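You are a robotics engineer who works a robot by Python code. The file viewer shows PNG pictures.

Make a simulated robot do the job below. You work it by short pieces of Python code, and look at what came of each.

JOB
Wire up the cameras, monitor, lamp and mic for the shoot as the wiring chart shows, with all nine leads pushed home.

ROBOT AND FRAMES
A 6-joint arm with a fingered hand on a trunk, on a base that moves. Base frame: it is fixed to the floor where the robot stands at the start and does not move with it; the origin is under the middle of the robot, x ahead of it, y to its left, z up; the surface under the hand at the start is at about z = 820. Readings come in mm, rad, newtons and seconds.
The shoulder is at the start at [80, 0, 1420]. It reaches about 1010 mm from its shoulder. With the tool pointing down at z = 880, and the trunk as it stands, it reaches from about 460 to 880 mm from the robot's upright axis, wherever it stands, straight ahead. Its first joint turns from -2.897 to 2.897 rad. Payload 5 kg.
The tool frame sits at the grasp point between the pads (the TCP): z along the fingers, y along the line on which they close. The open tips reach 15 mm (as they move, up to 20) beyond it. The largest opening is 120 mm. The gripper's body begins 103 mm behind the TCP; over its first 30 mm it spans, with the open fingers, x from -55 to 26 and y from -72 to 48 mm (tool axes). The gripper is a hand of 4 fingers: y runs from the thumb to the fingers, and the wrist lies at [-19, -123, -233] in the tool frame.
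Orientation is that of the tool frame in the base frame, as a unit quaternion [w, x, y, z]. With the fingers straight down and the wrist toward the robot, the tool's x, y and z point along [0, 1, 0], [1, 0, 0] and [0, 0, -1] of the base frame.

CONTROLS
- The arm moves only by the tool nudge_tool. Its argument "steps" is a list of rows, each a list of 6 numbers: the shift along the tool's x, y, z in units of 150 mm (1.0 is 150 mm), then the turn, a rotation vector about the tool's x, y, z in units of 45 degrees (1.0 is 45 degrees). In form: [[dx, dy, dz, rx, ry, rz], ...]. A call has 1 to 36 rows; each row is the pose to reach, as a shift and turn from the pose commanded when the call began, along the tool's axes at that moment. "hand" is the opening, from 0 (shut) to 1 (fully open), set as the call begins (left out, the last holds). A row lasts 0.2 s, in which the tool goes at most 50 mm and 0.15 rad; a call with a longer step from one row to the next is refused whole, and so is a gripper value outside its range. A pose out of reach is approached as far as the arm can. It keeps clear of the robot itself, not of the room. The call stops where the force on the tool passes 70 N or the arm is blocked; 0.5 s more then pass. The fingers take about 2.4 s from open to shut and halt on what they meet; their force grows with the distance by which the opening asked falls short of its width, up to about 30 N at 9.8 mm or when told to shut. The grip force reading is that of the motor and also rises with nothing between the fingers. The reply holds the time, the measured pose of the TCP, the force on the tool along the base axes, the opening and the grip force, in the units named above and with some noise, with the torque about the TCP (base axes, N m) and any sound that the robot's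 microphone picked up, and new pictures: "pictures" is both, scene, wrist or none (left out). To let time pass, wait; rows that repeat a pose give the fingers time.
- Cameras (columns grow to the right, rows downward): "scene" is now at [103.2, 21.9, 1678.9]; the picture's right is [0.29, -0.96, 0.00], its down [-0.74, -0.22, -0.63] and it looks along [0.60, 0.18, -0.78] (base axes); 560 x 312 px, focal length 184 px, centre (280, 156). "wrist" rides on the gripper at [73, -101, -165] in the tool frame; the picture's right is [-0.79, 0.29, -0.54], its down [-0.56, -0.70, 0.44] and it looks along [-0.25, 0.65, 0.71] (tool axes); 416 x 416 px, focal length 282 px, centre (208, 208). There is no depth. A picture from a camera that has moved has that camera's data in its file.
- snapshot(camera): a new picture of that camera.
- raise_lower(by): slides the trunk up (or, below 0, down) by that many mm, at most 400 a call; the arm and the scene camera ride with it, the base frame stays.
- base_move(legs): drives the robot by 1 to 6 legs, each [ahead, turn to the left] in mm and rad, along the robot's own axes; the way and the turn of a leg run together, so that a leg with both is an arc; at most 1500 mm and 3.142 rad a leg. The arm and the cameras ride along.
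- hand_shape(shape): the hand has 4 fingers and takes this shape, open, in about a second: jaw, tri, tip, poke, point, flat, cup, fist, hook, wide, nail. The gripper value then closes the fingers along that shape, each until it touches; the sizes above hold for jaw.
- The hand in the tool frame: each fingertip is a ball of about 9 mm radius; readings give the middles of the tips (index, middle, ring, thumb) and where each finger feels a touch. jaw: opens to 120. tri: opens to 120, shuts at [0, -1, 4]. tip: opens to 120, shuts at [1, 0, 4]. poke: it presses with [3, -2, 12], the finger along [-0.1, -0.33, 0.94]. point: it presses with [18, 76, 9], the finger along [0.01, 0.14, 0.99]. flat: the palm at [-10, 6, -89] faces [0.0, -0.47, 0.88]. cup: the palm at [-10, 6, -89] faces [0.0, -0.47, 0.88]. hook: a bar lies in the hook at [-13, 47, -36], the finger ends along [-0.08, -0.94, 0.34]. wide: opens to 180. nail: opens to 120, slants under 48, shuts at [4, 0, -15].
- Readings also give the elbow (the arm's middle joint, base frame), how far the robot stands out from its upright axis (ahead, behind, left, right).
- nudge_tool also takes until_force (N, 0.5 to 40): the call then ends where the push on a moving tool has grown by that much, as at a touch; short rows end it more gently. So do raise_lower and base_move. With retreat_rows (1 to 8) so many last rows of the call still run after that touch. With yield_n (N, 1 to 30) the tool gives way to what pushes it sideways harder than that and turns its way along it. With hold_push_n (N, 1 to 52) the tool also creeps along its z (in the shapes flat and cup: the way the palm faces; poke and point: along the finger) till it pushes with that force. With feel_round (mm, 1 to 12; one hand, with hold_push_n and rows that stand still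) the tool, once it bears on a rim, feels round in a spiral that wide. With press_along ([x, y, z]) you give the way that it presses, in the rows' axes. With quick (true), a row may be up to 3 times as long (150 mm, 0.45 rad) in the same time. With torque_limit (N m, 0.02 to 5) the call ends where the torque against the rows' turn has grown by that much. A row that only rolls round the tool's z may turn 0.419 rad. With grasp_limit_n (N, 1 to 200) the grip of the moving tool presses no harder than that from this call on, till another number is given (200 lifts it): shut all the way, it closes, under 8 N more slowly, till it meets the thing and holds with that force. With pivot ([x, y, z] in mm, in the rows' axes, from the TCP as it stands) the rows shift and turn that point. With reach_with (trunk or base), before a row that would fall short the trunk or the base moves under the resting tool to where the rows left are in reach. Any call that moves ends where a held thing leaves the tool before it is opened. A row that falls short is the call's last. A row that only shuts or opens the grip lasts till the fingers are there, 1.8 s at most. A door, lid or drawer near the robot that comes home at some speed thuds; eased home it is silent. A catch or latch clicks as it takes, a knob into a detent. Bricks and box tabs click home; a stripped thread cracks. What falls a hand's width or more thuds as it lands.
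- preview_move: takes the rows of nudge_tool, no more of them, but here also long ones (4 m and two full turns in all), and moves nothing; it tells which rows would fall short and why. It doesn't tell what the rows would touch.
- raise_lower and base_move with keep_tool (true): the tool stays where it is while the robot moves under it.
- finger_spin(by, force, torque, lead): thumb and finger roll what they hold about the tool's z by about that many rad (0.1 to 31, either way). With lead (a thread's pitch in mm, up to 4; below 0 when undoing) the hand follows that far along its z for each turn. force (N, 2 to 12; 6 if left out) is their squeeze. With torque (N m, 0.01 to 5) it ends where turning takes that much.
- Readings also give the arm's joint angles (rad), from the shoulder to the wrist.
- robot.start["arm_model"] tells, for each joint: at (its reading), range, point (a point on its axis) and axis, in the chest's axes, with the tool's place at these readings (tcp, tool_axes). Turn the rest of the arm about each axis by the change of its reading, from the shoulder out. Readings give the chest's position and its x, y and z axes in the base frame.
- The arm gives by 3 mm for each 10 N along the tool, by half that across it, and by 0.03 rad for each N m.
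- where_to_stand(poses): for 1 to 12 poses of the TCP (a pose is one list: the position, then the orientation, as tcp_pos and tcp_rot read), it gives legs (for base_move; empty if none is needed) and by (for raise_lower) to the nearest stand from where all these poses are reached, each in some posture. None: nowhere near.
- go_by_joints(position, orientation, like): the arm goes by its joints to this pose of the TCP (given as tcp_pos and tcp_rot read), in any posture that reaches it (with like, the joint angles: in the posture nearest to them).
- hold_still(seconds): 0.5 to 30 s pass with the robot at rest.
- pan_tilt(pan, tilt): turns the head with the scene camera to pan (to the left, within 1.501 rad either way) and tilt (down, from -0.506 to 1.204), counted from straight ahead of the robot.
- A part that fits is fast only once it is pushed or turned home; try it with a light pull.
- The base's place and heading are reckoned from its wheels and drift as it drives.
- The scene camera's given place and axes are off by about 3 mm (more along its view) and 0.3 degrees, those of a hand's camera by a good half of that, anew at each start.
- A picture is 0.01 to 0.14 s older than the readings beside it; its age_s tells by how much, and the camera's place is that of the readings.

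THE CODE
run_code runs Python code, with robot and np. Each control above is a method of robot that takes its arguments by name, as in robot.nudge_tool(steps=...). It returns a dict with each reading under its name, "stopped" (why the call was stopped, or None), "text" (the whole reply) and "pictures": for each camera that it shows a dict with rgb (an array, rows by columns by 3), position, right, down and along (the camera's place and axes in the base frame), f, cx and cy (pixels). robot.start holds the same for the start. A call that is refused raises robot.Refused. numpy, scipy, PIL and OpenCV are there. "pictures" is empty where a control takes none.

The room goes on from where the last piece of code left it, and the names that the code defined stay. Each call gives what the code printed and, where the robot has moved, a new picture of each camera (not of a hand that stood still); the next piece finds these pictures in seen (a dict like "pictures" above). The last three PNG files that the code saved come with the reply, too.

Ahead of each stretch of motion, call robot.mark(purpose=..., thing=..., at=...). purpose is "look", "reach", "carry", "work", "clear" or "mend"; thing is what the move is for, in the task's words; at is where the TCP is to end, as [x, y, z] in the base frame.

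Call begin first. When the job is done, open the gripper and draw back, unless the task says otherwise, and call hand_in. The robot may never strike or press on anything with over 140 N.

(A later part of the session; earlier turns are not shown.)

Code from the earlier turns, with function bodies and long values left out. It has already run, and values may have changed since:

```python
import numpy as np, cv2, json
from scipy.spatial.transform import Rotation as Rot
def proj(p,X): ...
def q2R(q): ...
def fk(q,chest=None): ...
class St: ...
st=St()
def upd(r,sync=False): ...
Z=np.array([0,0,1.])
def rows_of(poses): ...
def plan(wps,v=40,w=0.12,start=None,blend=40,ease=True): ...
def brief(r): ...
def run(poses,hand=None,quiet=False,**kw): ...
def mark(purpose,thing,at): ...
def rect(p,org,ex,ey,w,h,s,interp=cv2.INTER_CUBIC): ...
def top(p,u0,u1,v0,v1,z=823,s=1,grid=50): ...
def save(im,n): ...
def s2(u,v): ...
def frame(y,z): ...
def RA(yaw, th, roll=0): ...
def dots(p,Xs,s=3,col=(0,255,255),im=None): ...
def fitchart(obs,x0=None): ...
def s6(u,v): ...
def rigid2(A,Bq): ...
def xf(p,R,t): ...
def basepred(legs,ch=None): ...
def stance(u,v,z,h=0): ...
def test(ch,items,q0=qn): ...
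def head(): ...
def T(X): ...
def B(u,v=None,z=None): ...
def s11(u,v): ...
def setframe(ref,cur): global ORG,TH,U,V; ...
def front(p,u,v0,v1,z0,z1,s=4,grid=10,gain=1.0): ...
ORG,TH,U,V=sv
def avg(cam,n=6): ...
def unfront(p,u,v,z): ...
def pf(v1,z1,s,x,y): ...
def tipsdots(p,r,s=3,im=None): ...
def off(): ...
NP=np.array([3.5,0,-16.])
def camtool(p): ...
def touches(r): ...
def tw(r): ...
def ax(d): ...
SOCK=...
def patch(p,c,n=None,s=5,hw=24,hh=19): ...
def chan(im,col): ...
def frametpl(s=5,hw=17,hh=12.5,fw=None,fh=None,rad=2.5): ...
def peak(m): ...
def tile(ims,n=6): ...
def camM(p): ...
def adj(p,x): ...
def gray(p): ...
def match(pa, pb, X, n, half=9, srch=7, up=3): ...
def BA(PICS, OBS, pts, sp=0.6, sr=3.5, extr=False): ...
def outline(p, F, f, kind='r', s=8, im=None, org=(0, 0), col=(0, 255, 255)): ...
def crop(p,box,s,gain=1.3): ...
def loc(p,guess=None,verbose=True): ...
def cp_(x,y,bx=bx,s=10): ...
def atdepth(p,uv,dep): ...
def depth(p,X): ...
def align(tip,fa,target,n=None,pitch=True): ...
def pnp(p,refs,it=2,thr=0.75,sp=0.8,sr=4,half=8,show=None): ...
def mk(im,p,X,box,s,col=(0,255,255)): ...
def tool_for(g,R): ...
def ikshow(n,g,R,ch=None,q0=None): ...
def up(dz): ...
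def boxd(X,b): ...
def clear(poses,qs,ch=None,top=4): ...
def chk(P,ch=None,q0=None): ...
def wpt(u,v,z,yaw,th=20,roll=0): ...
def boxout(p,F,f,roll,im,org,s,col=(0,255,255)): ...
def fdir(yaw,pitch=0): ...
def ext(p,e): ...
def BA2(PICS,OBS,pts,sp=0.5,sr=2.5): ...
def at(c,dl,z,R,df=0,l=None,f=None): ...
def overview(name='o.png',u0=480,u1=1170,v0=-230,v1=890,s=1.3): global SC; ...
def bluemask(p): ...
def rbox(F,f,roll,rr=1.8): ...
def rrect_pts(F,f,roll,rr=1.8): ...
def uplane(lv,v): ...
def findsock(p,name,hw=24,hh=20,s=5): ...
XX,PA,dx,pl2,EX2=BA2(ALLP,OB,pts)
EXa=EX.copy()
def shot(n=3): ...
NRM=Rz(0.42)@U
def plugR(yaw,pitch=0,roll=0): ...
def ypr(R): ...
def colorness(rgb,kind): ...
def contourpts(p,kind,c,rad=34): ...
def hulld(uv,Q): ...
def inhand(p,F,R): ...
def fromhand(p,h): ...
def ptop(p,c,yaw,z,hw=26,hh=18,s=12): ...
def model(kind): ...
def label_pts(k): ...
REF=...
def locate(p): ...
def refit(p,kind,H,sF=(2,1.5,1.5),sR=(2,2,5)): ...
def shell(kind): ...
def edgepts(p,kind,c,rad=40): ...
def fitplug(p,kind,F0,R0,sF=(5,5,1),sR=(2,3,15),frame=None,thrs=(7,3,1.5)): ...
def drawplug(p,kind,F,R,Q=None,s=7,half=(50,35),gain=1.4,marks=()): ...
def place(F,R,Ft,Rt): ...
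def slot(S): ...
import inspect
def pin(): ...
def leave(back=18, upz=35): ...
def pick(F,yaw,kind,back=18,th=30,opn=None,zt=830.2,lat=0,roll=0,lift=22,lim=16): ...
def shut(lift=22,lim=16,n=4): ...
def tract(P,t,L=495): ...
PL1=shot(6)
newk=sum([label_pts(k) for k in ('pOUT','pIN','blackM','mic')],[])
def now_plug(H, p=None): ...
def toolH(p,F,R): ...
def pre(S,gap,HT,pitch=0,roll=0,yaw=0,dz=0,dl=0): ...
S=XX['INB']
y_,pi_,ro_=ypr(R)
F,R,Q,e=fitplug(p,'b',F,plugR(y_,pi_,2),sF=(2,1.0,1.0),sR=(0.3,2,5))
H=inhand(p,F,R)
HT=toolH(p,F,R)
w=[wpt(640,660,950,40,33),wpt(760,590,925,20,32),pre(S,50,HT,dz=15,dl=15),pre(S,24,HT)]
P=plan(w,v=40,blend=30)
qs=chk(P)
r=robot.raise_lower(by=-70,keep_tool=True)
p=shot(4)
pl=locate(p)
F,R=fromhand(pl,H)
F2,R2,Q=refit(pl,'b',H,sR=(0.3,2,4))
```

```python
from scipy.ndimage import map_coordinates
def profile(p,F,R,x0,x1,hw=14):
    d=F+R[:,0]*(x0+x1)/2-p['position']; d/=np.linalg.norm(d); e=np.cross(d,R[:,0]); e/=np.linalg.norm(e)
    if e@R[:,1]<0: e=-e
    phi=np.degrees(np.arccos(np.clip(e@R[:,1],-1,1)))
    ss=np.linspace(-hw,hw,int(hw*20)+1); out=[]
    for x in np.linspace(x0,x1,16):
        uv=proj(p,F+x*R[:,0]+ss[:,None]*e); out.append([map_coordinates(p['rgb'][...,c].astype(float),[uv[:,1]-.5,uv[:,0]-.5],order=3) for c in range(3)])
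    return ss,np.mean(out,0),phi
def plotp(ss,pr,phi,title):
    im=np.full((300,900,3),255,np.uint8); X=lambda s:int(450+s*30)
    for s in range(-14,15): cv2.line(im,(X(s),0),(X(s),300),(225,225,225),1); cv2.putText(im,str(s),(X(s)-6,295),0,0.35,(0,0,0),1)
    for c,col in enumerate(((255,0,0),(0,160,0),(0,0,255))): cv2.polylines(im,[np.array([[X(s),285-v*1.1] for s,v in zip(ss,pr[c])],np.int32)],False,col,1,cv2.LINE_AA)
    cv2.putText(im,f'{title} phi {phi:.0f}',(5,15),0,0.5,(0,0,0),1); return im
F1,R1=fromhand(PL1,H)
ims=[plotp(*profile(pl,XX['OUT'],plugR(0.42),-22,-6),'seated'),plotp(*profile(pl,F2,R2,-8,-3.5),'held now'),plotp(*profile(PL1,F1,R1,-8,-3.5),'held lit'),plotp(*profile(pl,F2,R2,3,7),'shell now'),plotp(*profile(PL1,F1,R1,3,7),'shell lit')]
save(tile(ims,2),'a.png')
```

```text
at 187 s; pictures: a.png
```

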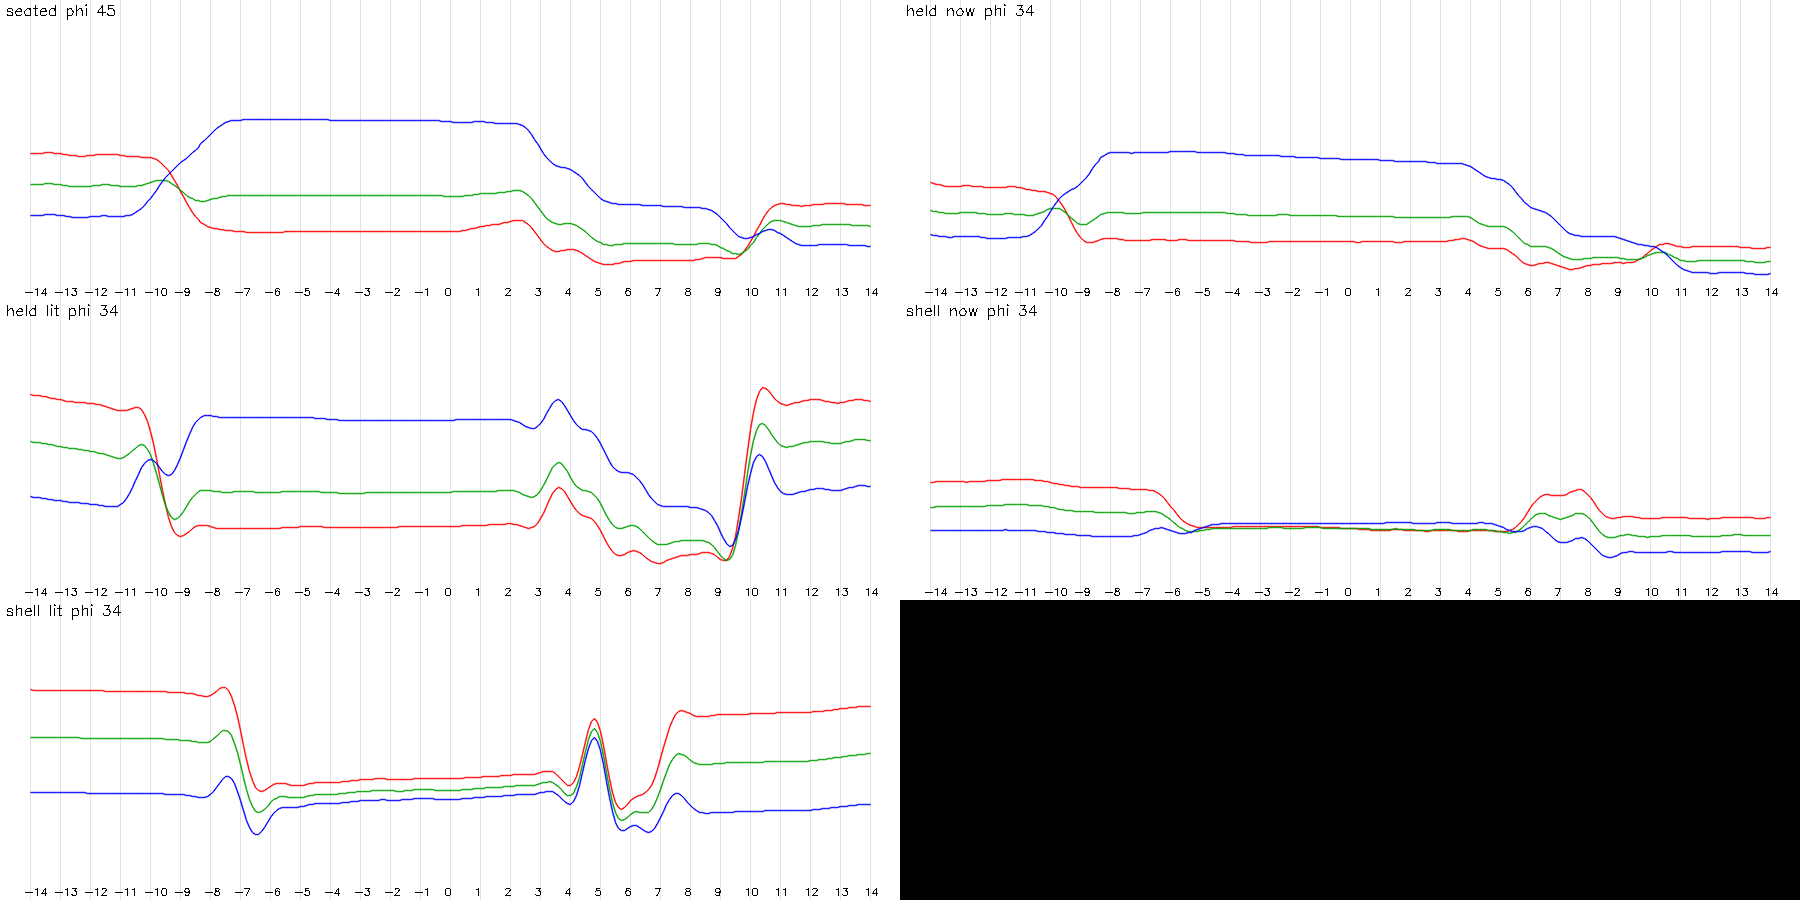

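```python
rs=[robot.snapshot(camera='wrist') for i in range(8)]
print([k for k in rs[0]])
if 'tcp_pos' in rs[0]:
    print(np.array([r['tcp_pos'] for r in rs])); 
    for r in rs[:3]:
        Rr=q2R(r['tcp_rot']); pp=r['pictures']['wrist']; print((Rr.T@(pp['position']-np.array(r['tcp_pos']))).round(1), r.get('touch'))
print(st.p, EXa, EX2); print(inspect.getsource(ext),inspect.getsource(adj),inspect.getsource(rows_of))
```

```text
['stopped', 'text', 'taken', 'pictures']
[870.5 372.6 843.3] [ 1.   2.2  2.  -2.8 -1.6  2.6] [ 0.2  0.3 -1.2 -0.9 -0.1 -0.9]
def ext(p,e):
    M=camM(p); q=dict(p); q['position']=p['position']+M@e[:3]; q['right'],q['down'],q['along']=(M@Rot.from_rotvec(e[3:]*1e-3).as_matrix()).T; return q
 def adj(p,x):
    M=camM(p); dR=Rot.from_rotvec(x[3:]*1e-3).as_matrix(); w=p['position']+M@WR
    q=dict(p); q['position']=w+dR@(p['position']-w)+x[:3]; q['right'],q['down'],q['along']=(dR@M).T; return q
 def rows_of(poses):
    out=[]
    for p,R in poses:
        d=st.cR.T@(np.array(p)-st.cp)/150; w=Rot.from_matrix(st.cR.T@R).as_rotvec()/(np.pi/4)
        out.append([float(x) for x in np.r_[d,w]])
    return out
at 187 s; pictures: none, as the robot has not moved
```

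```python
print(st.r['text']); 
# camera in tool frame from replies that hold both
pw=seen['wrist']; 
raw=avg('wrist',8); print(raw['sd'], (st.R.T@(raw['position']-st.p)).round(1)); print((st.R.T@camM(raw)).round(3))
s0=robot.start; R0=q2R(s0['tcp_rot']); pw=s0['pictures']['wrist']; CT=R0.T@(pw['position']-np.array(s0['tcp_pos'])); MT=R0.T@camM(pw); print(CT.round(2)); print(MT.round(3))
def toolraw(raw):
    Rt=camM(raw)@MT.T; return raw['position']-Rt@CT, Rt
tp,tR=toolraw(raw); print(tp.round(1),st.p, fk(st.q,st.chest)[0].round(1))
pc=ext(ext(raw,EXa),EX2); F,R=fromhand(pc,H); print('plug in tool',(tR.T@(F-17*R[:,0]-tp)).round(1), (tR.T@R[:,0]).round(2))
```

```text
clock: 187.4
tcp_pos: [870.5, 372.6, 843.3]
tcp_rot: [0.034, 0.973, -0.063, 0.218]
contact_force: [1.8, 0.2, -1.1]
ft_torque: [-0.01, -0.04, -0.03]
width: 13.0
finger_force: 8.3
shape: nail
fingertips: [[4.9, 14.4, -15.3], [-10.9, -2.2, -70.4], [-32.8, -4.7, -78.3], [4.0, -19.0, -15.5]]
touch: [[3.7, 8.0, -14.4], -, -, [4.5, -11.8, -17.2]]
joint angles: [-0.805, 0.775, 0.0, 0.904, -0.798, -1.861, 2.342]
elbow: [499.9, 309.9, 1039.9]
trunk travel left (down, up): [-585.0, 255.0]
robot x, y, heading: [172.6, 130.0, -0.144]
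stands out: [665.0, 296.0, 539.0, 338.0]
chest position: [176.0, 127.9, 1305.3]
chest axes: [[0.9893, -0.1456, -0.0001], [0.1456, 0.9893, -0.0001], [0.0001, 0.0001, 1.0]]
head pan, tilt: [0.201, 0.901]
[0. 0. 0.] [  71.6 -100.4 -164.7]
[[-0.8 -0.6 -0.3]
 [ 0.3 -0.7  0.7]
 [-0.5  0.4  0.7]]
[  73.6 -102.3 -165.7]
[[-0.8 -0.6 -0.3]
 [ 0.3 -0.7  0.7]
 [-0.5  0.4  0.7]]
[868.7 371.2 841.5] [870.5 372.6 843.3] [870.8 370.7 842.9]
plug in tool [  5.9  -4.3 -17.2] [ 0.9 -0.1  0.4]
at 187 s; pictures: none, as the robot has not moved
```

```python
CT=np.array([73.,-101,-165])
def Htool(H):
    raw=dict(position=CT.copy(),right=MT[:,0],down=MT[:,1],along=MT[:,2]); return fromhand(ext(ext(raw,EXa),EX2),H)
def Hmod(H,roll=0,depth=0):
    return (H[0]*(1+depth/np.linalg.norm(H[0])), H[1]@Rot.from_rotvec([np.radians(roll),0,0]).as_matrix())
print(ypr(plugR(0,0,0)@Rot.from_rotvec([0.1,0,0]).as_matrix()))
H=Hmod(H,-7,1.0); F,R=fromhand(pl,H); print(T(F),ypr(R))
tg=place(F,R,S-12*NRM,plugR(0.42)); P=plan([tg],v=12,w=0.06); chk(P)
mark('carry','second blue lead to SWITCHER IN B',P[-1][0])
r=run(P,hand=0)
def look(kind,S,half=(50,32),gain=1.8,fit=False):
    global pl,F,R
    pl=locate(shot(4)); F,R=fromhand(pl,H); d=S-F
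    print('plug',T(F).round(1),ypr(R),'to go: along %.1f left %.1f up %.1f'%(d@NRM,d@np.cross(Z,NRM),d[2]))
    save(drawplug(pl,kind,F,R,marks=slot(S) if kind=='b' else [S],half=half,gain=gain,s=9),'a.png')
look('b',S)
```

```text
[0.  0.  5.7]
[854.9 454.9 859.2] [ 0.2 -0.3 -7.3]
n 4 worst 0.0 qend [-0.77, 0.77, 0.0, 0.95, -0.7, -1.81, 2.36] maxstep 0.04
clear [('thk', 'low', 20, 3), ('dip', 'board', 24, 3), ('dip', 'low', 24, 3), ('thk', 'board', 26, 3)]
clock: 188.5 | tcp_pos: [888.7, 377.8, 841.3] | contact_force: [-0.3, 0.3, 0.5] | ft_torque: [0.04, 0.02, -0.02] | width: 13.0 | finger_force: 7.9 | touch: [[3.2, 7.8, -14.0], -, -, [3.9, -12.9, -17.2]] | joint angles: [-0.768, 0.766, 0.0, 0.963, -0.698, -1.81, 2.347] | joints allow a turn about the tool's z of: [0.698, -5.236]
pnp n 27 med err 0.39 x [ 0.5 -0.8  0.4 -3.4  3.2  0.5]
plug [870.4 460.8 857.4] [ 0.6 -0.1  0.1] to go: along 12.3 left -0.3 up -0.1
at 189 s; pictures: scene, wrist, a.png
```

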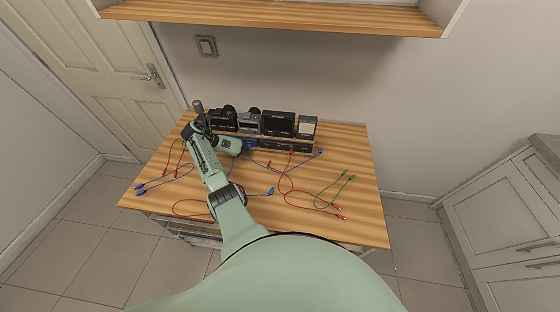

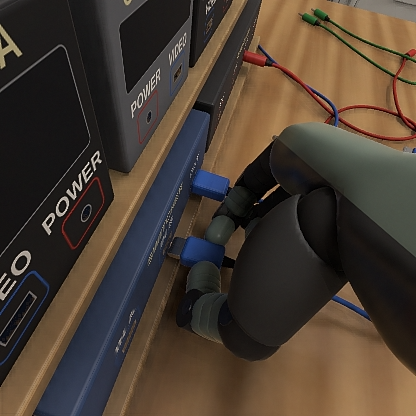

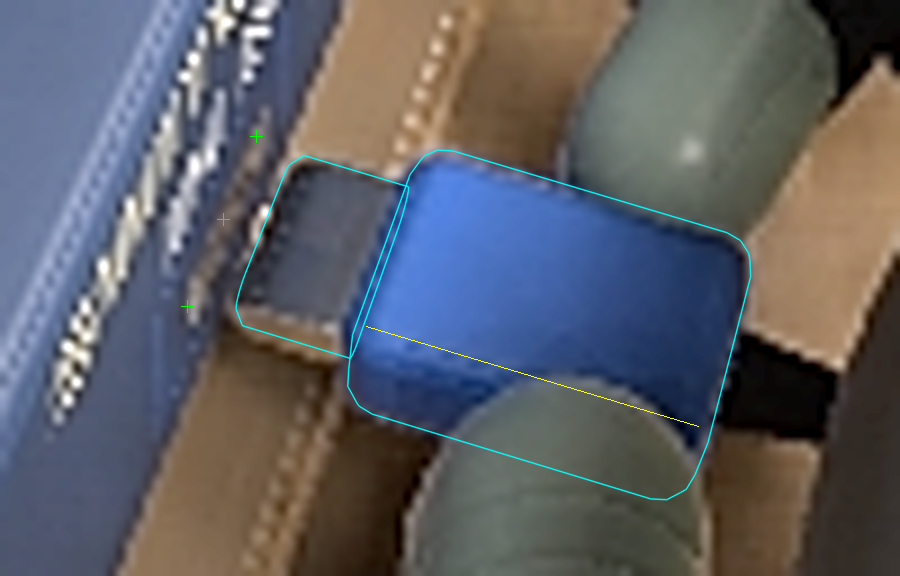

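```python
mark('work','second blue lead into SWITCHER IN B',st.p+12*NRM)
p0=st.p.copy(); l_=np.cross(Z,NRM)
r=run([(st.cp+d*NRM-0.6*l_,st.cR) for d in (2,4,6,8,9)],hand=0,until_force=4)
look('b',S)
```

```text
STOPPED stopped in row 4: the force on the tool changed by as much as was asked; the commanded pose now lies on the row's line, as far along as the tool got
clock: 189.8 | tcp_pos: [889.8, 375.8, 839.9] | contact_force: [-1.0, -0.5, 0.6] | ft_torque: [-0.01, 0.0, 0.02] | width: 13.1 | finger_force: 13.5 | touch: [[4.4, 7.1, -13.2], -, -, [4.0, -11.0, -16.7]] | joint angles: [-0.764, 0.773, 0.0, 0.946, -0.696, -1.801, 2.351] | joints allow a turn about the tool's z of: [0.698, -5.236] | stopped in row 4: the force on the tool changed by as much as was asked; the commanded pose now lies on the row's line, as far along as the tool got
pnp n 23 med err 0.33 x [0.6 0.3 0.8 1.3 2.2 0.5]
plug [873.6 460.  857.3] [ 0.6 -0.   0.1] to go: along 9.1 left 0.5 up 0.0
at 190 s; pictures: scene, wrist, a.png
```

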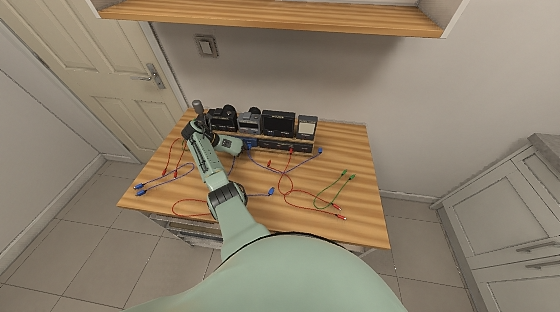

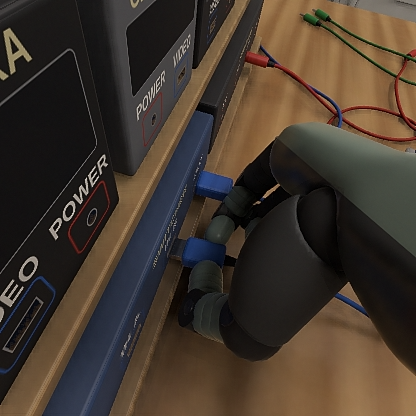

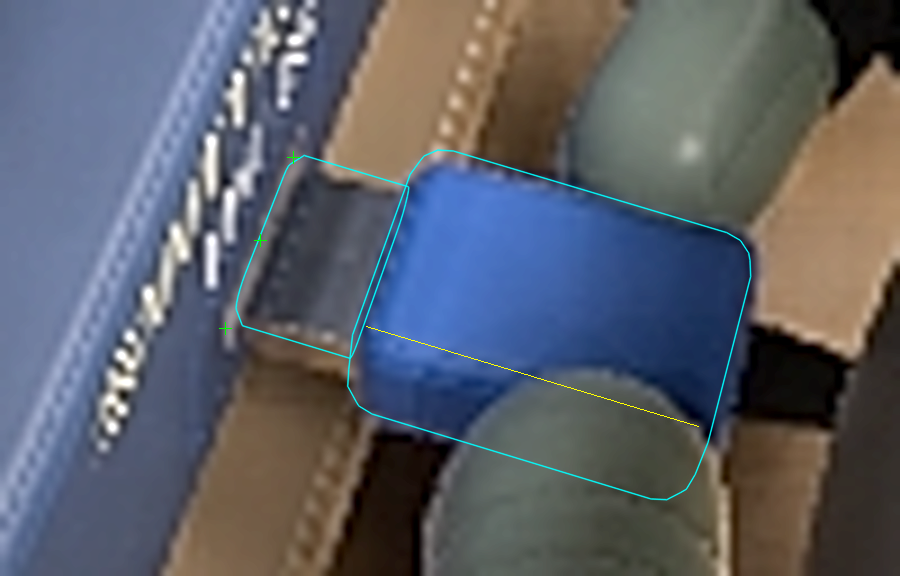

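```python
def Hrot(H,yaw=0,pitch=0,back=18,shift=(0,0,0)):
    dR=Rot.from_rotvec(np.radians([0,-pitch,yaw])).as_matrix(); R2=H[1]@dR
    return (H[0]-back*H[1][:,0]+back*R2[:,0]+H[1]@np.array(shift,float),R2)
H=Hrot(H,3.5,0,shift=(-0.8,0.2,0)); F,R=fromhand(pl,H); print(T(F),ypr(R)); save(drawplug(pl,'b',F,R,marks=slot(S),half=(50,32),gain=1.8,s=9),'b.png')
tg=place(F,R,S-10*NRM+0.4*l_,plugR(0.42)); r=run([tg,tg],hand=0,quiet=True)
p0=st.p.copy()
r=run([(st.cp,st.cR)]*10,hand=0,hold_push_n=12,feel_round=2.5,press_along=ax(NRM))
print('went',(st.p-p0)@NRM,(st.p-p0)@l_,(st.p-p0)[2])
look('b',S)
```

```text
[872.8 461.3 857.3] [ 4.1 -0.   0.1]
clock: 207.5 | tcp_pos: [895.2, 376.0, 838.6] | contact_force: [-8.2, -0.3, 1.1] | mean force: [-5.92, 0.56, 0.45] | ft_torque: [-0.02, -0.06, 0.04] | width: 11.0 | finger_force: 17.8 | touch: [[3.1, 7.9, -13.0], -, -, [1.9, -11.6, -13.9]] | joint angles: [-0.775, 0.829, 0.0, 0.806, -0.717, -1.78, 2.524] | joints allow a turn about the tool's z of: [0.524, -5.236] | the tool went since the first touch: [4.6, -0.3, -3.1]
went 5.540021083430442 -0.21946843769928928 -2.8999999999999773
pnp n 21 med err 0.46 x [-0.7 -0.9  0.9 -2.4  4.3 -0.7]
plug [877.2 459.8 855.1] [-2.3  3.4 -0.5] to go: along 5.5 left 0.7 up 2.1
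at 208 s; pictures: scene, wrist, b.png, a.png
```

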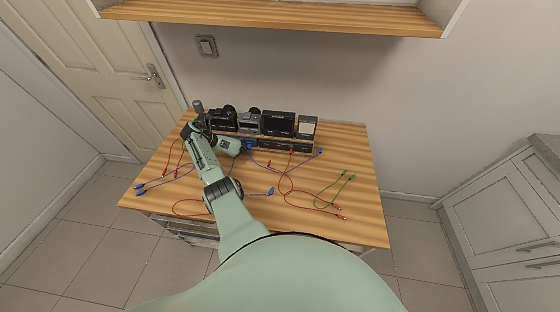

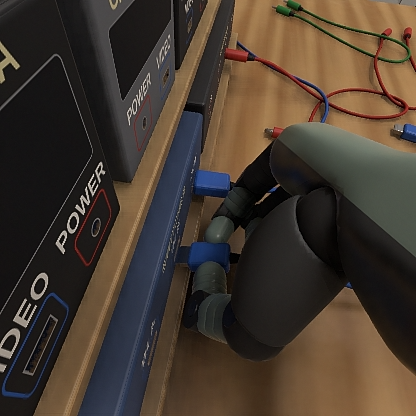

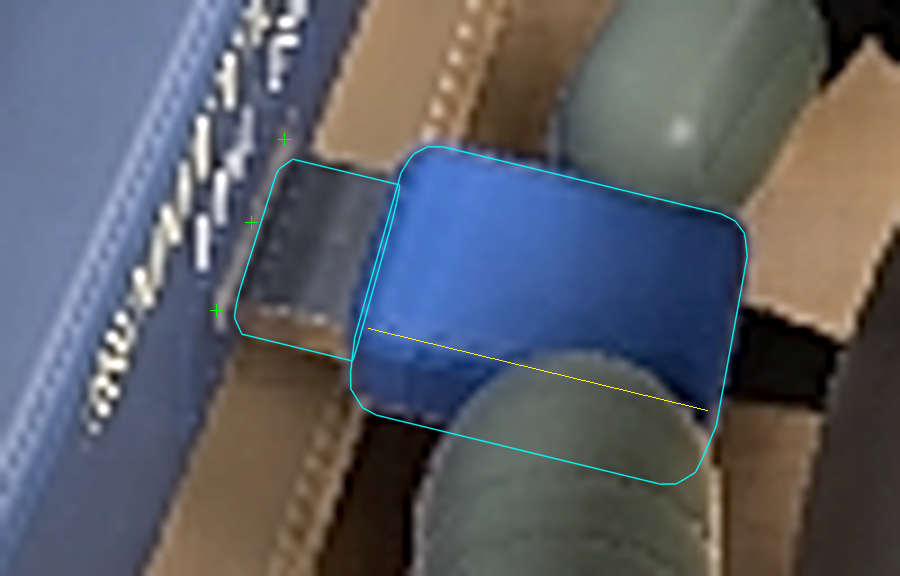

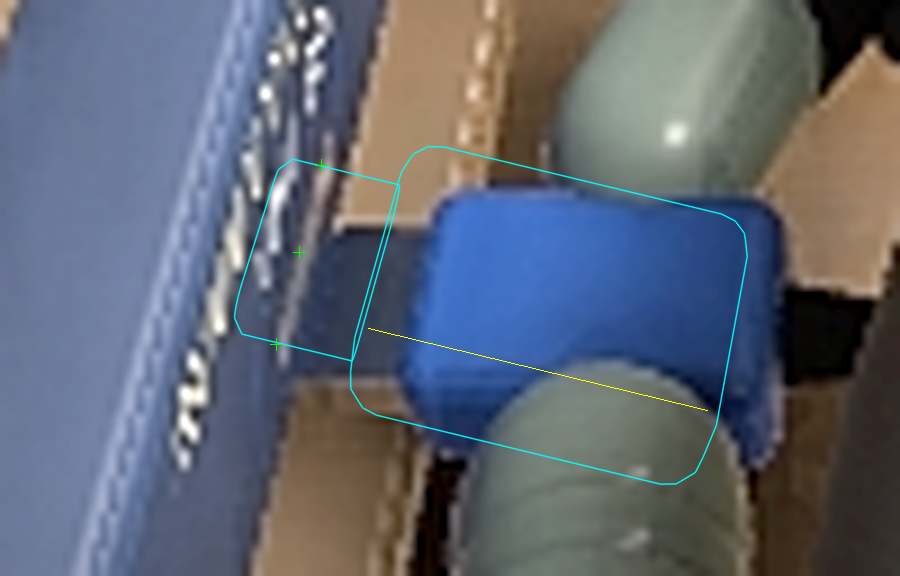

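```python
print(pin(), st.R[:,2]@U, np.degrees(np.arcsin(st.R[:,2]@U)))
w=[(st.cp-22*NRM,st.cR),wpt(822,472,852,0,35),wpt(820,474,841,0,35)]
P=plan(w,v=18,w=0.08,blend=10); chk(P)
mark('mend','second blue lead',P[-1][0])
r=run(P,hand=0,quiet=True)
OFF=off(); print(OFF,pin())
r=run([(wpt(820,474,z,0,35)[0]+OFF,RA(0,35)) for z in (837,834.5)],until_force=2.5); print(pin(),tw(r))
r=run([(st.cp,st.cR)]*2,hand=0.2); print(pin(),tw(r))
p=shot(3); pl=locate(p); g=pin()
F,R,Q,e=fitplug(pl,'b',B(g[0]+15,g[1],825.5),plugR(3),sF=(6,4,0.05),sR=(0.3,0.3,15),thrs=(10,5,3,1.5)); print(T(F),ypr(R),e,len(Q), 'pinch rel',(R.T@(st.p+st.R@NP-F)).round(1))
save(drawplug(pl,'b',F,R,Q,s=9),'a.png')
```

```text
[860.4 458.4 854.2] 0.49019416590093917 29.353344333947692
n 6 worst 0.0 qend [-0.87, 0.67, 0.0, 1.0, -0.86, -1.76, 2.47] maxstep 0.08
clear [('ring', 'table', 8, 5), ('ringp', 'table', 11, 5), ('thk', 'low', 16, 0), ('thk', 'table', 17, 5)]
[-3.4 -1.7  0.2] [823.2 476.  840.8]
clock: 209.8 | tcp_pos: [858.4, 391.6, 820.2] | contact_force: [0.5, -0.4, -0.4] | ft_torque: [0.0, 0.02, 0.01] | width: 11.0 | finger_force: 7.9 | touch: [[5.3, 8.1, -14.2], -, -, [2.4, -11.4, -15.4]] | joint angles: [-0.871, 0.658, 0.0, 1.009, -0.86, -1.758, 2.471] | joints allow a turn about the tool's z of: [0.524, -5.236]
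[820.8 471.2 835.3] [[823.3, 463.1, 834.8], None, None, [820.2, 482.6, 834.2]]
clock: 211.0 | tcp_pos: [858.3, 391.6, 820.4] | contact_force: [0.0, 0.2, -1.1] | mean force: [-0.29, 0.01, -0.08] | ft_torque: [0.01, 0.01, -0.01] | width: 25.0 | finger_force: 0.0 | joint angles: [-0.871, 0.658, 0.0, 1.009, -0.86, -1.758, 2.471] | joints allow a turn about the tool's z of: [0.524, -5.236]
[820.7 471.2 835.5] []
pnp n 32 med err 0.32 x [ 0.3 -0.2  0.5 -1.1  1.5 -0.4]
[837.6 464.4 825.5] [8.4 0.  0.1] 0.758901634932529 94 pinch rel [-15.8   9.1  10. ]
at 211 s; pictures: scene, wrist, a.png
```

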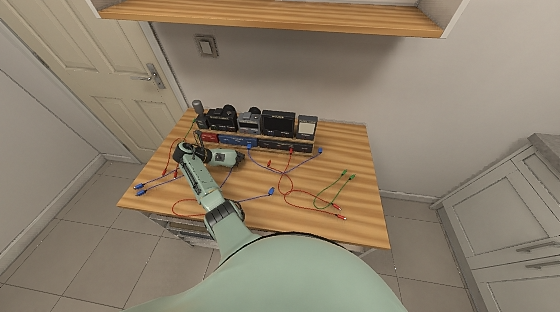

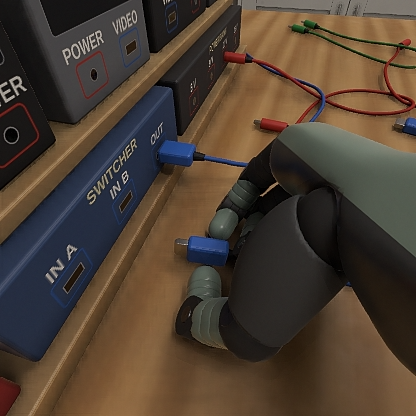

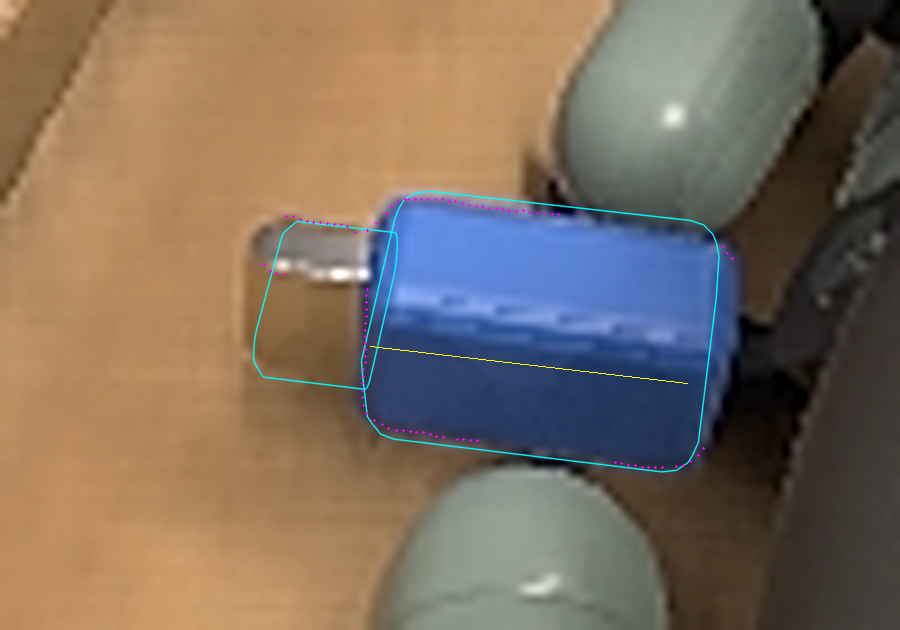

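```python
F,R,Q,e=fitplug(pl,'b',B(839,470,829.5),plugR(8,0,90),sF=(6,0.05,5),sR=(0.5,10,0.5),thrs=(10,5,3,1.5)); print(T(F),ypr(R),e,len(Q))
save(drawplug(pl,'b',F,R,Q,s=9),'a.png')
print(st.r['fingertips'])
def tips(): return [T(st.p+st.R@np.array(t)).round(1).tolist() for t in st.r['fingertips']]
print(tips(), T(F-13*R[:,0]))
```

```text
[836.9 466.8 829.5] [ 5.   0.5 91.9] 0.5637094708100975 102
[[3.2, 21.4, -14.6], [-10.5, -4.4, -55.6], [-32.9, -8.9, -65.3], [3.0, -21.5, -16.8]]
[[821.2, 449.8, 834.1], [786.4, 475.5, 859.9], [762.5, 480.0, 854.9], [819.8, 492.7, 835.9]] [824.  465.6 829.4]
at 211 s; pictures: a.png
```

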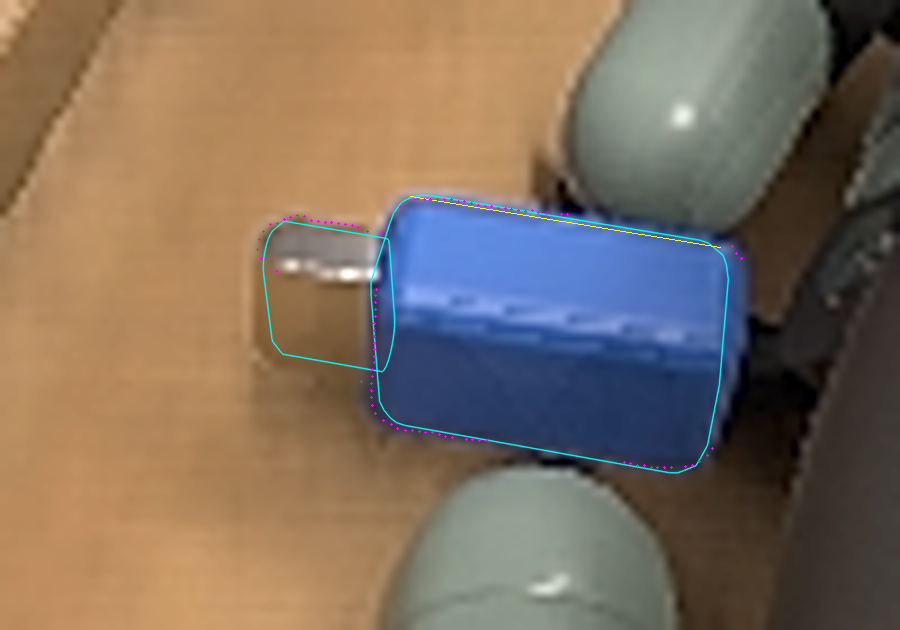

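```python
for ro in (90,70,110):
    F_,R_,Q,e=fitplug(pl,'b',F,plugR(5,0,ro),sF=(6,8,8),sR=(15,10,10),thrs=(7,5,3,2.5)); print(T(F_),ypr(R_),e,len(Q))
    if ro==90: im=drawplug(pl,'b',F_,R_,Q,s=9)
c=proj(pl,F-10*R[:,0]); box=(int(c[0]-50),int(c[1]-35),int(c[0]+50),int(c[1]+35))
save(tile([im,crop(pl,box,9,1.9)],1),'a.png')
```

```text
[835.2 471.2 836.3] [ 9.1  6.6 88.9] 0.4303431566695876 110
[835.1 471.2 836.4] [ 9.1  6.6 88.7] 0.43085487586390725 110
[835.2 471.1 836.3] [ 9.1  6.5 89. ] 0.43005459898602033 110
at 211 s; pictures: a.png
```

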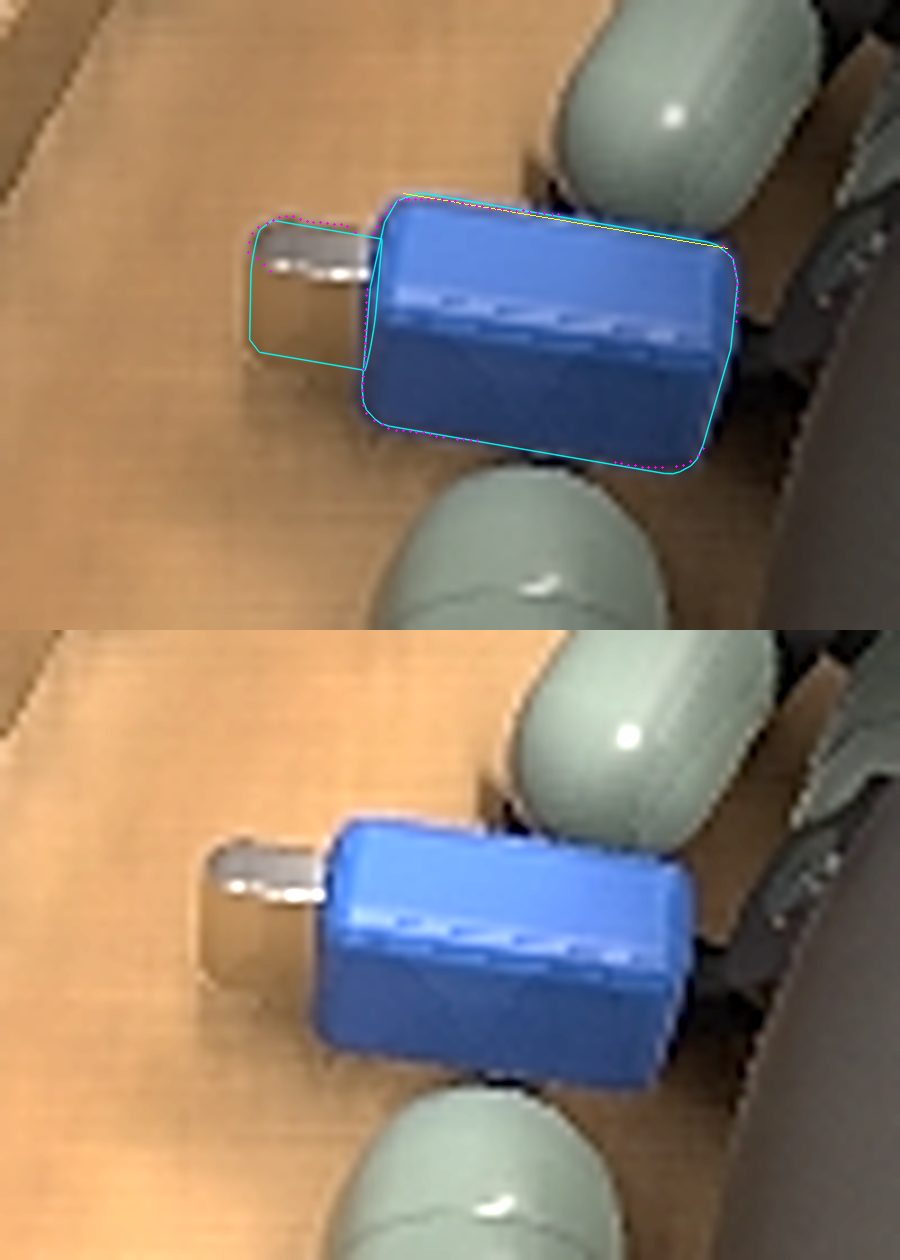

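```python
def lineprof(p,A,d,t0,t1,side,hw):
    ss=np.linspace(t0,t1,int((t1-t0)*10)+1); out=[]
    for y in np.linspace(-hw,hw,12):
        uv=proj(p,A+y*side+ss[:,None]*d); out.append([map_coordinates(p['rgb'][...,c].astype(float),[uv[:,1]-.5,uv[:,0]-.5],order=3) for c in range(3)])
    return ss,np.mean(out,0)
Ro=plugR(0.42); Fo=XX['OUT']
ss,pr=lineprof(pl,Fo-20*NRM+3.5*Z-4*l_,NRM,-14,14,l_,2.5)
ims=[plotp(ss,pr,0,'seated rear (0=20 behind the panel)')]
ss,pr=lineprof(pl,Fo+3.5*Z,NRM,-14,14,l_,5); ims.append(plotp(ss,pr,0,'seated front'))
ims.append(plotp(*profile(pl,Fo,Ro,-22,-6),'seated across'))
Fe=B(836.9,466.8,829.5); Re=plugR(5,0,90)
ims.append(plotp(*profile(pl,Fe,plugR(5),-8,-3.5),'on edge across'))
save(tile(ims,2),'a.png'); save(drawplug(pl,'b',Fo,Ro,s=12,half=(35,25)),'b.png')
```

```text
at 211 s; pictures: a.png, b.png
```

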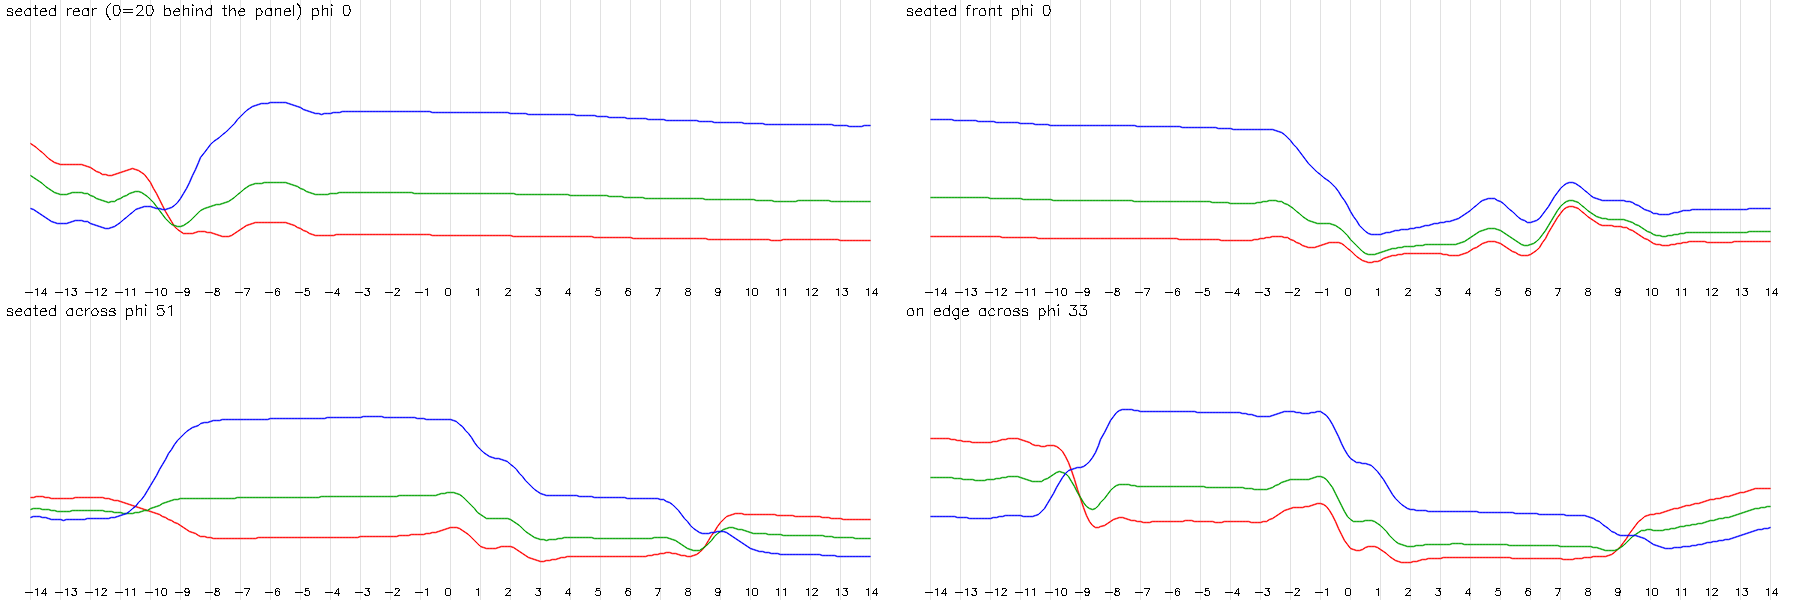

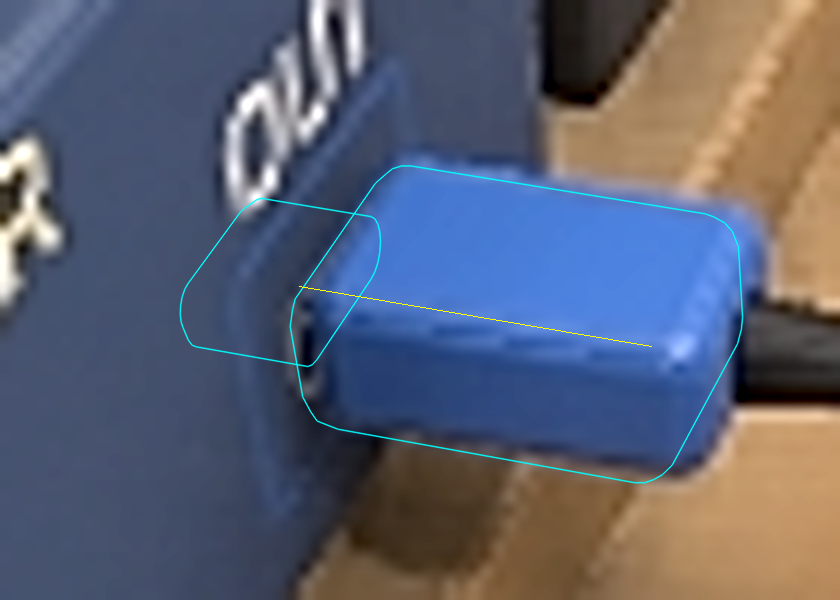

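```python
IT=np.array([3.2,21.0,-15.0]); R35=RA(5,33); OFF=off()
def ipose(u,v,z,R=R35): return (B(u,v,z)-R@IT+OFF,R)
mark('mend','second blue lead',ipose(823,467,848)[0])
P=plan([ipose(821,451,853),ipose(823,466.5,854)],v=12,blend=4,ease=False); chk(P)
r=run(P,quiet=True)
r=run([ipose(823,466.5,z) for z in (851,848.5,846)],until_force=1.5); print(tips(),tw(r))
p=shot(3); pl=locate(p); c=proj(pl,B(823,467,832)); box=(int(c[0]-50),int(c[1]-40),int(c[0]+50),int(c[1]+35)); save(crop(pl,box,8,1.7),'a.png')
```

```text
n 3 worst 0.0 qend [-0.89, 0.65, 0.0, 1.09, -0.85, -1.77, 2.35] maxstep 0.09
clear [('ring', 'table', 14, 0), ('ringp', 'table', 17, 0), ('thk', 'table', 22, 0), ('dip', 'table', 24, 0)]
clock: 213.0 | tcp_pos: [858.6, 410.0, 831.2] | contact_force: [0.4, 0.0, -0.2] | ft_torque: [0.0, 0.0, 0.01] | width: 24.9 | finger_force: 0.1 | joint angles: [-0.881, 0.663, 0.0, 1.044, -0.848, -1.751, 2.372] | joints allow a turn about the tool's z of: [0.698, -5.061]
[[822.1, 467.8, 845.3], [786.2, 490.8, 872.1], [761.9, 493.3, 868.0], [817.2, 510.5, 846.9]] []
pnp n 35 med err 0.23 x [ 0.4 -0.4  0.1 -1.3  2.   0.6]
at 213 s; pictures: scene, wrist, a.png
```

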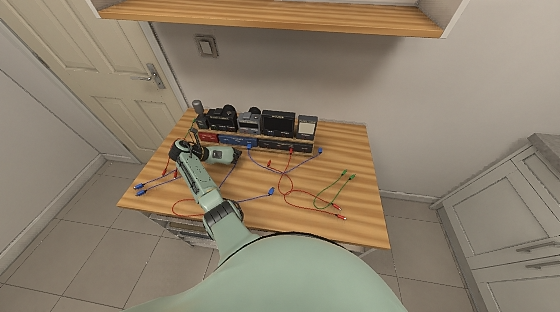

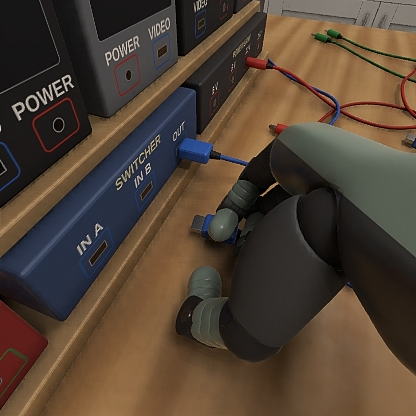

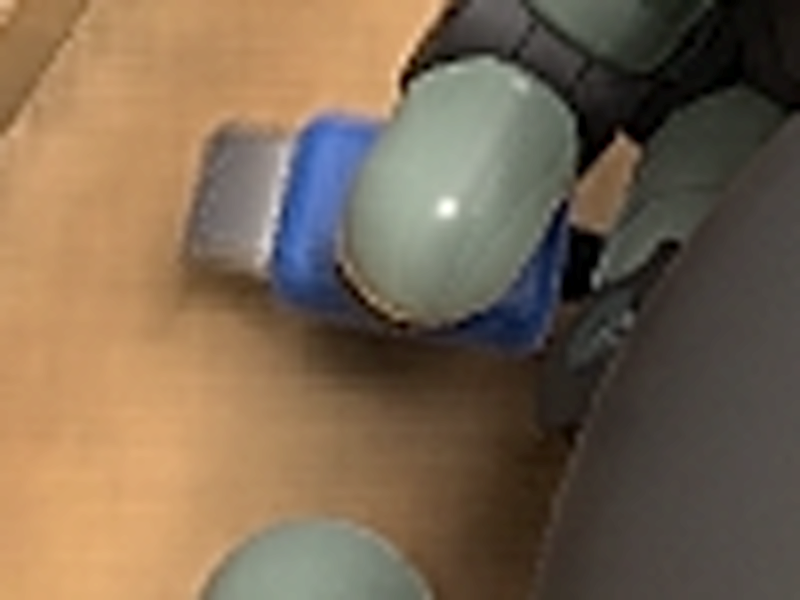

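```python
for ro in (-30,0,-45):
    zc=820+2.6+7.5*np.sin(np.radians(abs(ro)+22.8))
    F_,R_,Q,e=fitplug(pl,'b',B(837,460,zc),plugR(8,0,ro),sF=(6,8,0.05),sR=(0.3,1,10),thrs=(12,7,3,2)); print(T(F_),ypr(R_),e,len(Q))
    if ro==-30: ims=[]
    ims.append(drawplug(pl,'b',F_,R_,Q,s=6))
save(tile(ims,3),'a.png')
```

```text
[838.9 456.8 830.5] [  7.1   0.8 -30. ] 0.4098947360640339 53
[840.7 453.1 825.5] [11.5  0.3 -0.1] 0.8205350319582423 54
[838.4 457.8 831.9] [  7.4   0.8 -45. ] 0.44969123540687894 54
at 213 s; pictures: a.png
```

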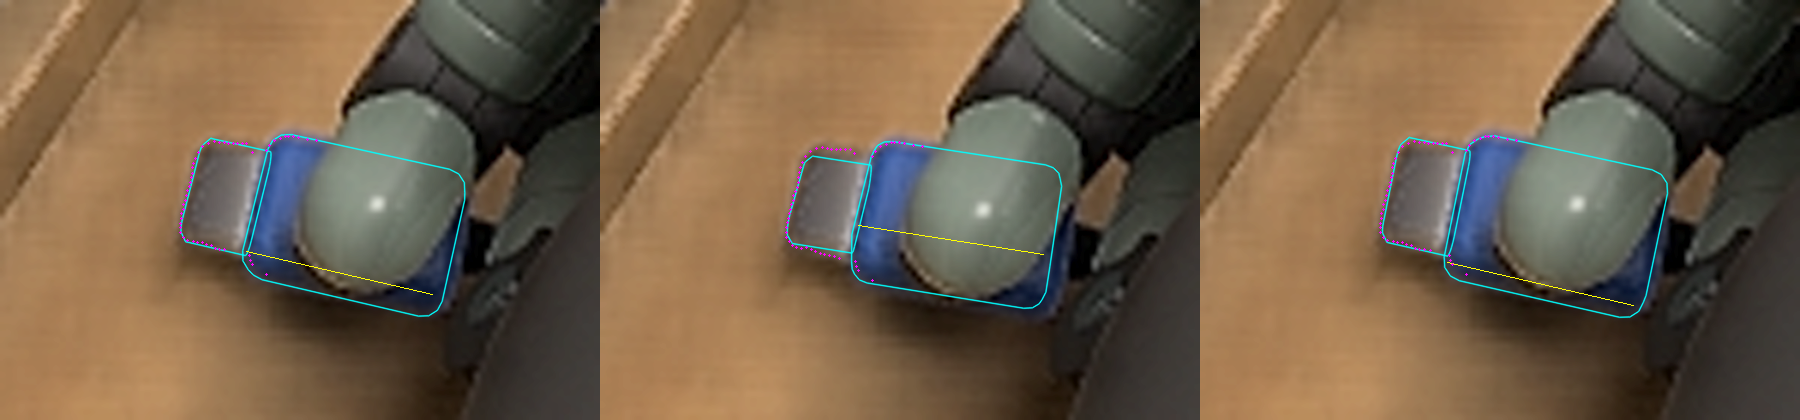

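```python
OFF=off(); R35=RA(7,34)
path=[(822,461,844.5),(822,455,842.5),(822,450,840.5),(822,449,839.5),(822,445,840.8),(821.5,440,840.3),(821.5,436,838.3),(821.5,433,835.5),(821.5,431.5,833)]
mark('mend','second blue lead',ipose(*path[-1],R=R35)[0])
r=run([ipose(*x,R=R35) for x in path],until_force=5); print(tips(),tw(r),pin())
p=shot(3); pl=locate(p)
F,R,Q,e=fitplug(pl,'b',B(840,453,825.5),plugR(7),sF=(5,5,0.05),sR=(0.3,0.3,10),thrs=(10,5,3,1.5)); print(T(F),ypr(R),e,len(Q), 'pinch rel',(R.T@(st.p+st.R@NP-F)).round(1))
save(drawplug(pl,'b',F,R,Q,s=9),'a.png')
```

```text
STOPPED stopped in row 9: the force on the tool changed by as much as was asked; the commanded pose now lies on the row's line, as far along as the tool got
clock: 215.7 | tcp_pos: [856.2, 378.6, 827.2] | contact_force: [-0.9, 0.8, 4.5] | ft_torque: [-0.05, 0.05, -0.02] | width: 23.7 | finger_force: 0.1 | touch: [[-2.1, 15.6, -7.2], -, -, -] | joint angles: [-0.848, 0.565, 0.0, 1.197, -0.864, -1.73, 2.295] | joints allow a turn about the tool's z of: [0.873, -5.061] | stopped in row 9: the force on the tool changed by as much as was asked; the commanded pose now lies on the row's line, as far along as the tool got
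[[823.9, 436.6, 841.2], [786.0, 458.0, 867.4], [761.7, 459.7, 862.8], [816.8, 478.7, 842.8]] [[822.2, 441.9, 832.0], None, None, None] [820.1 457.4 842.4]
pnp n 32 med err 0.27 x [ 0.5  0.2 -0.2 -0.5  2.   0.4]
[839.1 446.4 825.5] [0.6 0.1 0. ] 0.5870955256565551 112 pinch rel [-18.9  11.2  16.9]
at 216 s; pictures: scene, wrist, a.png
```

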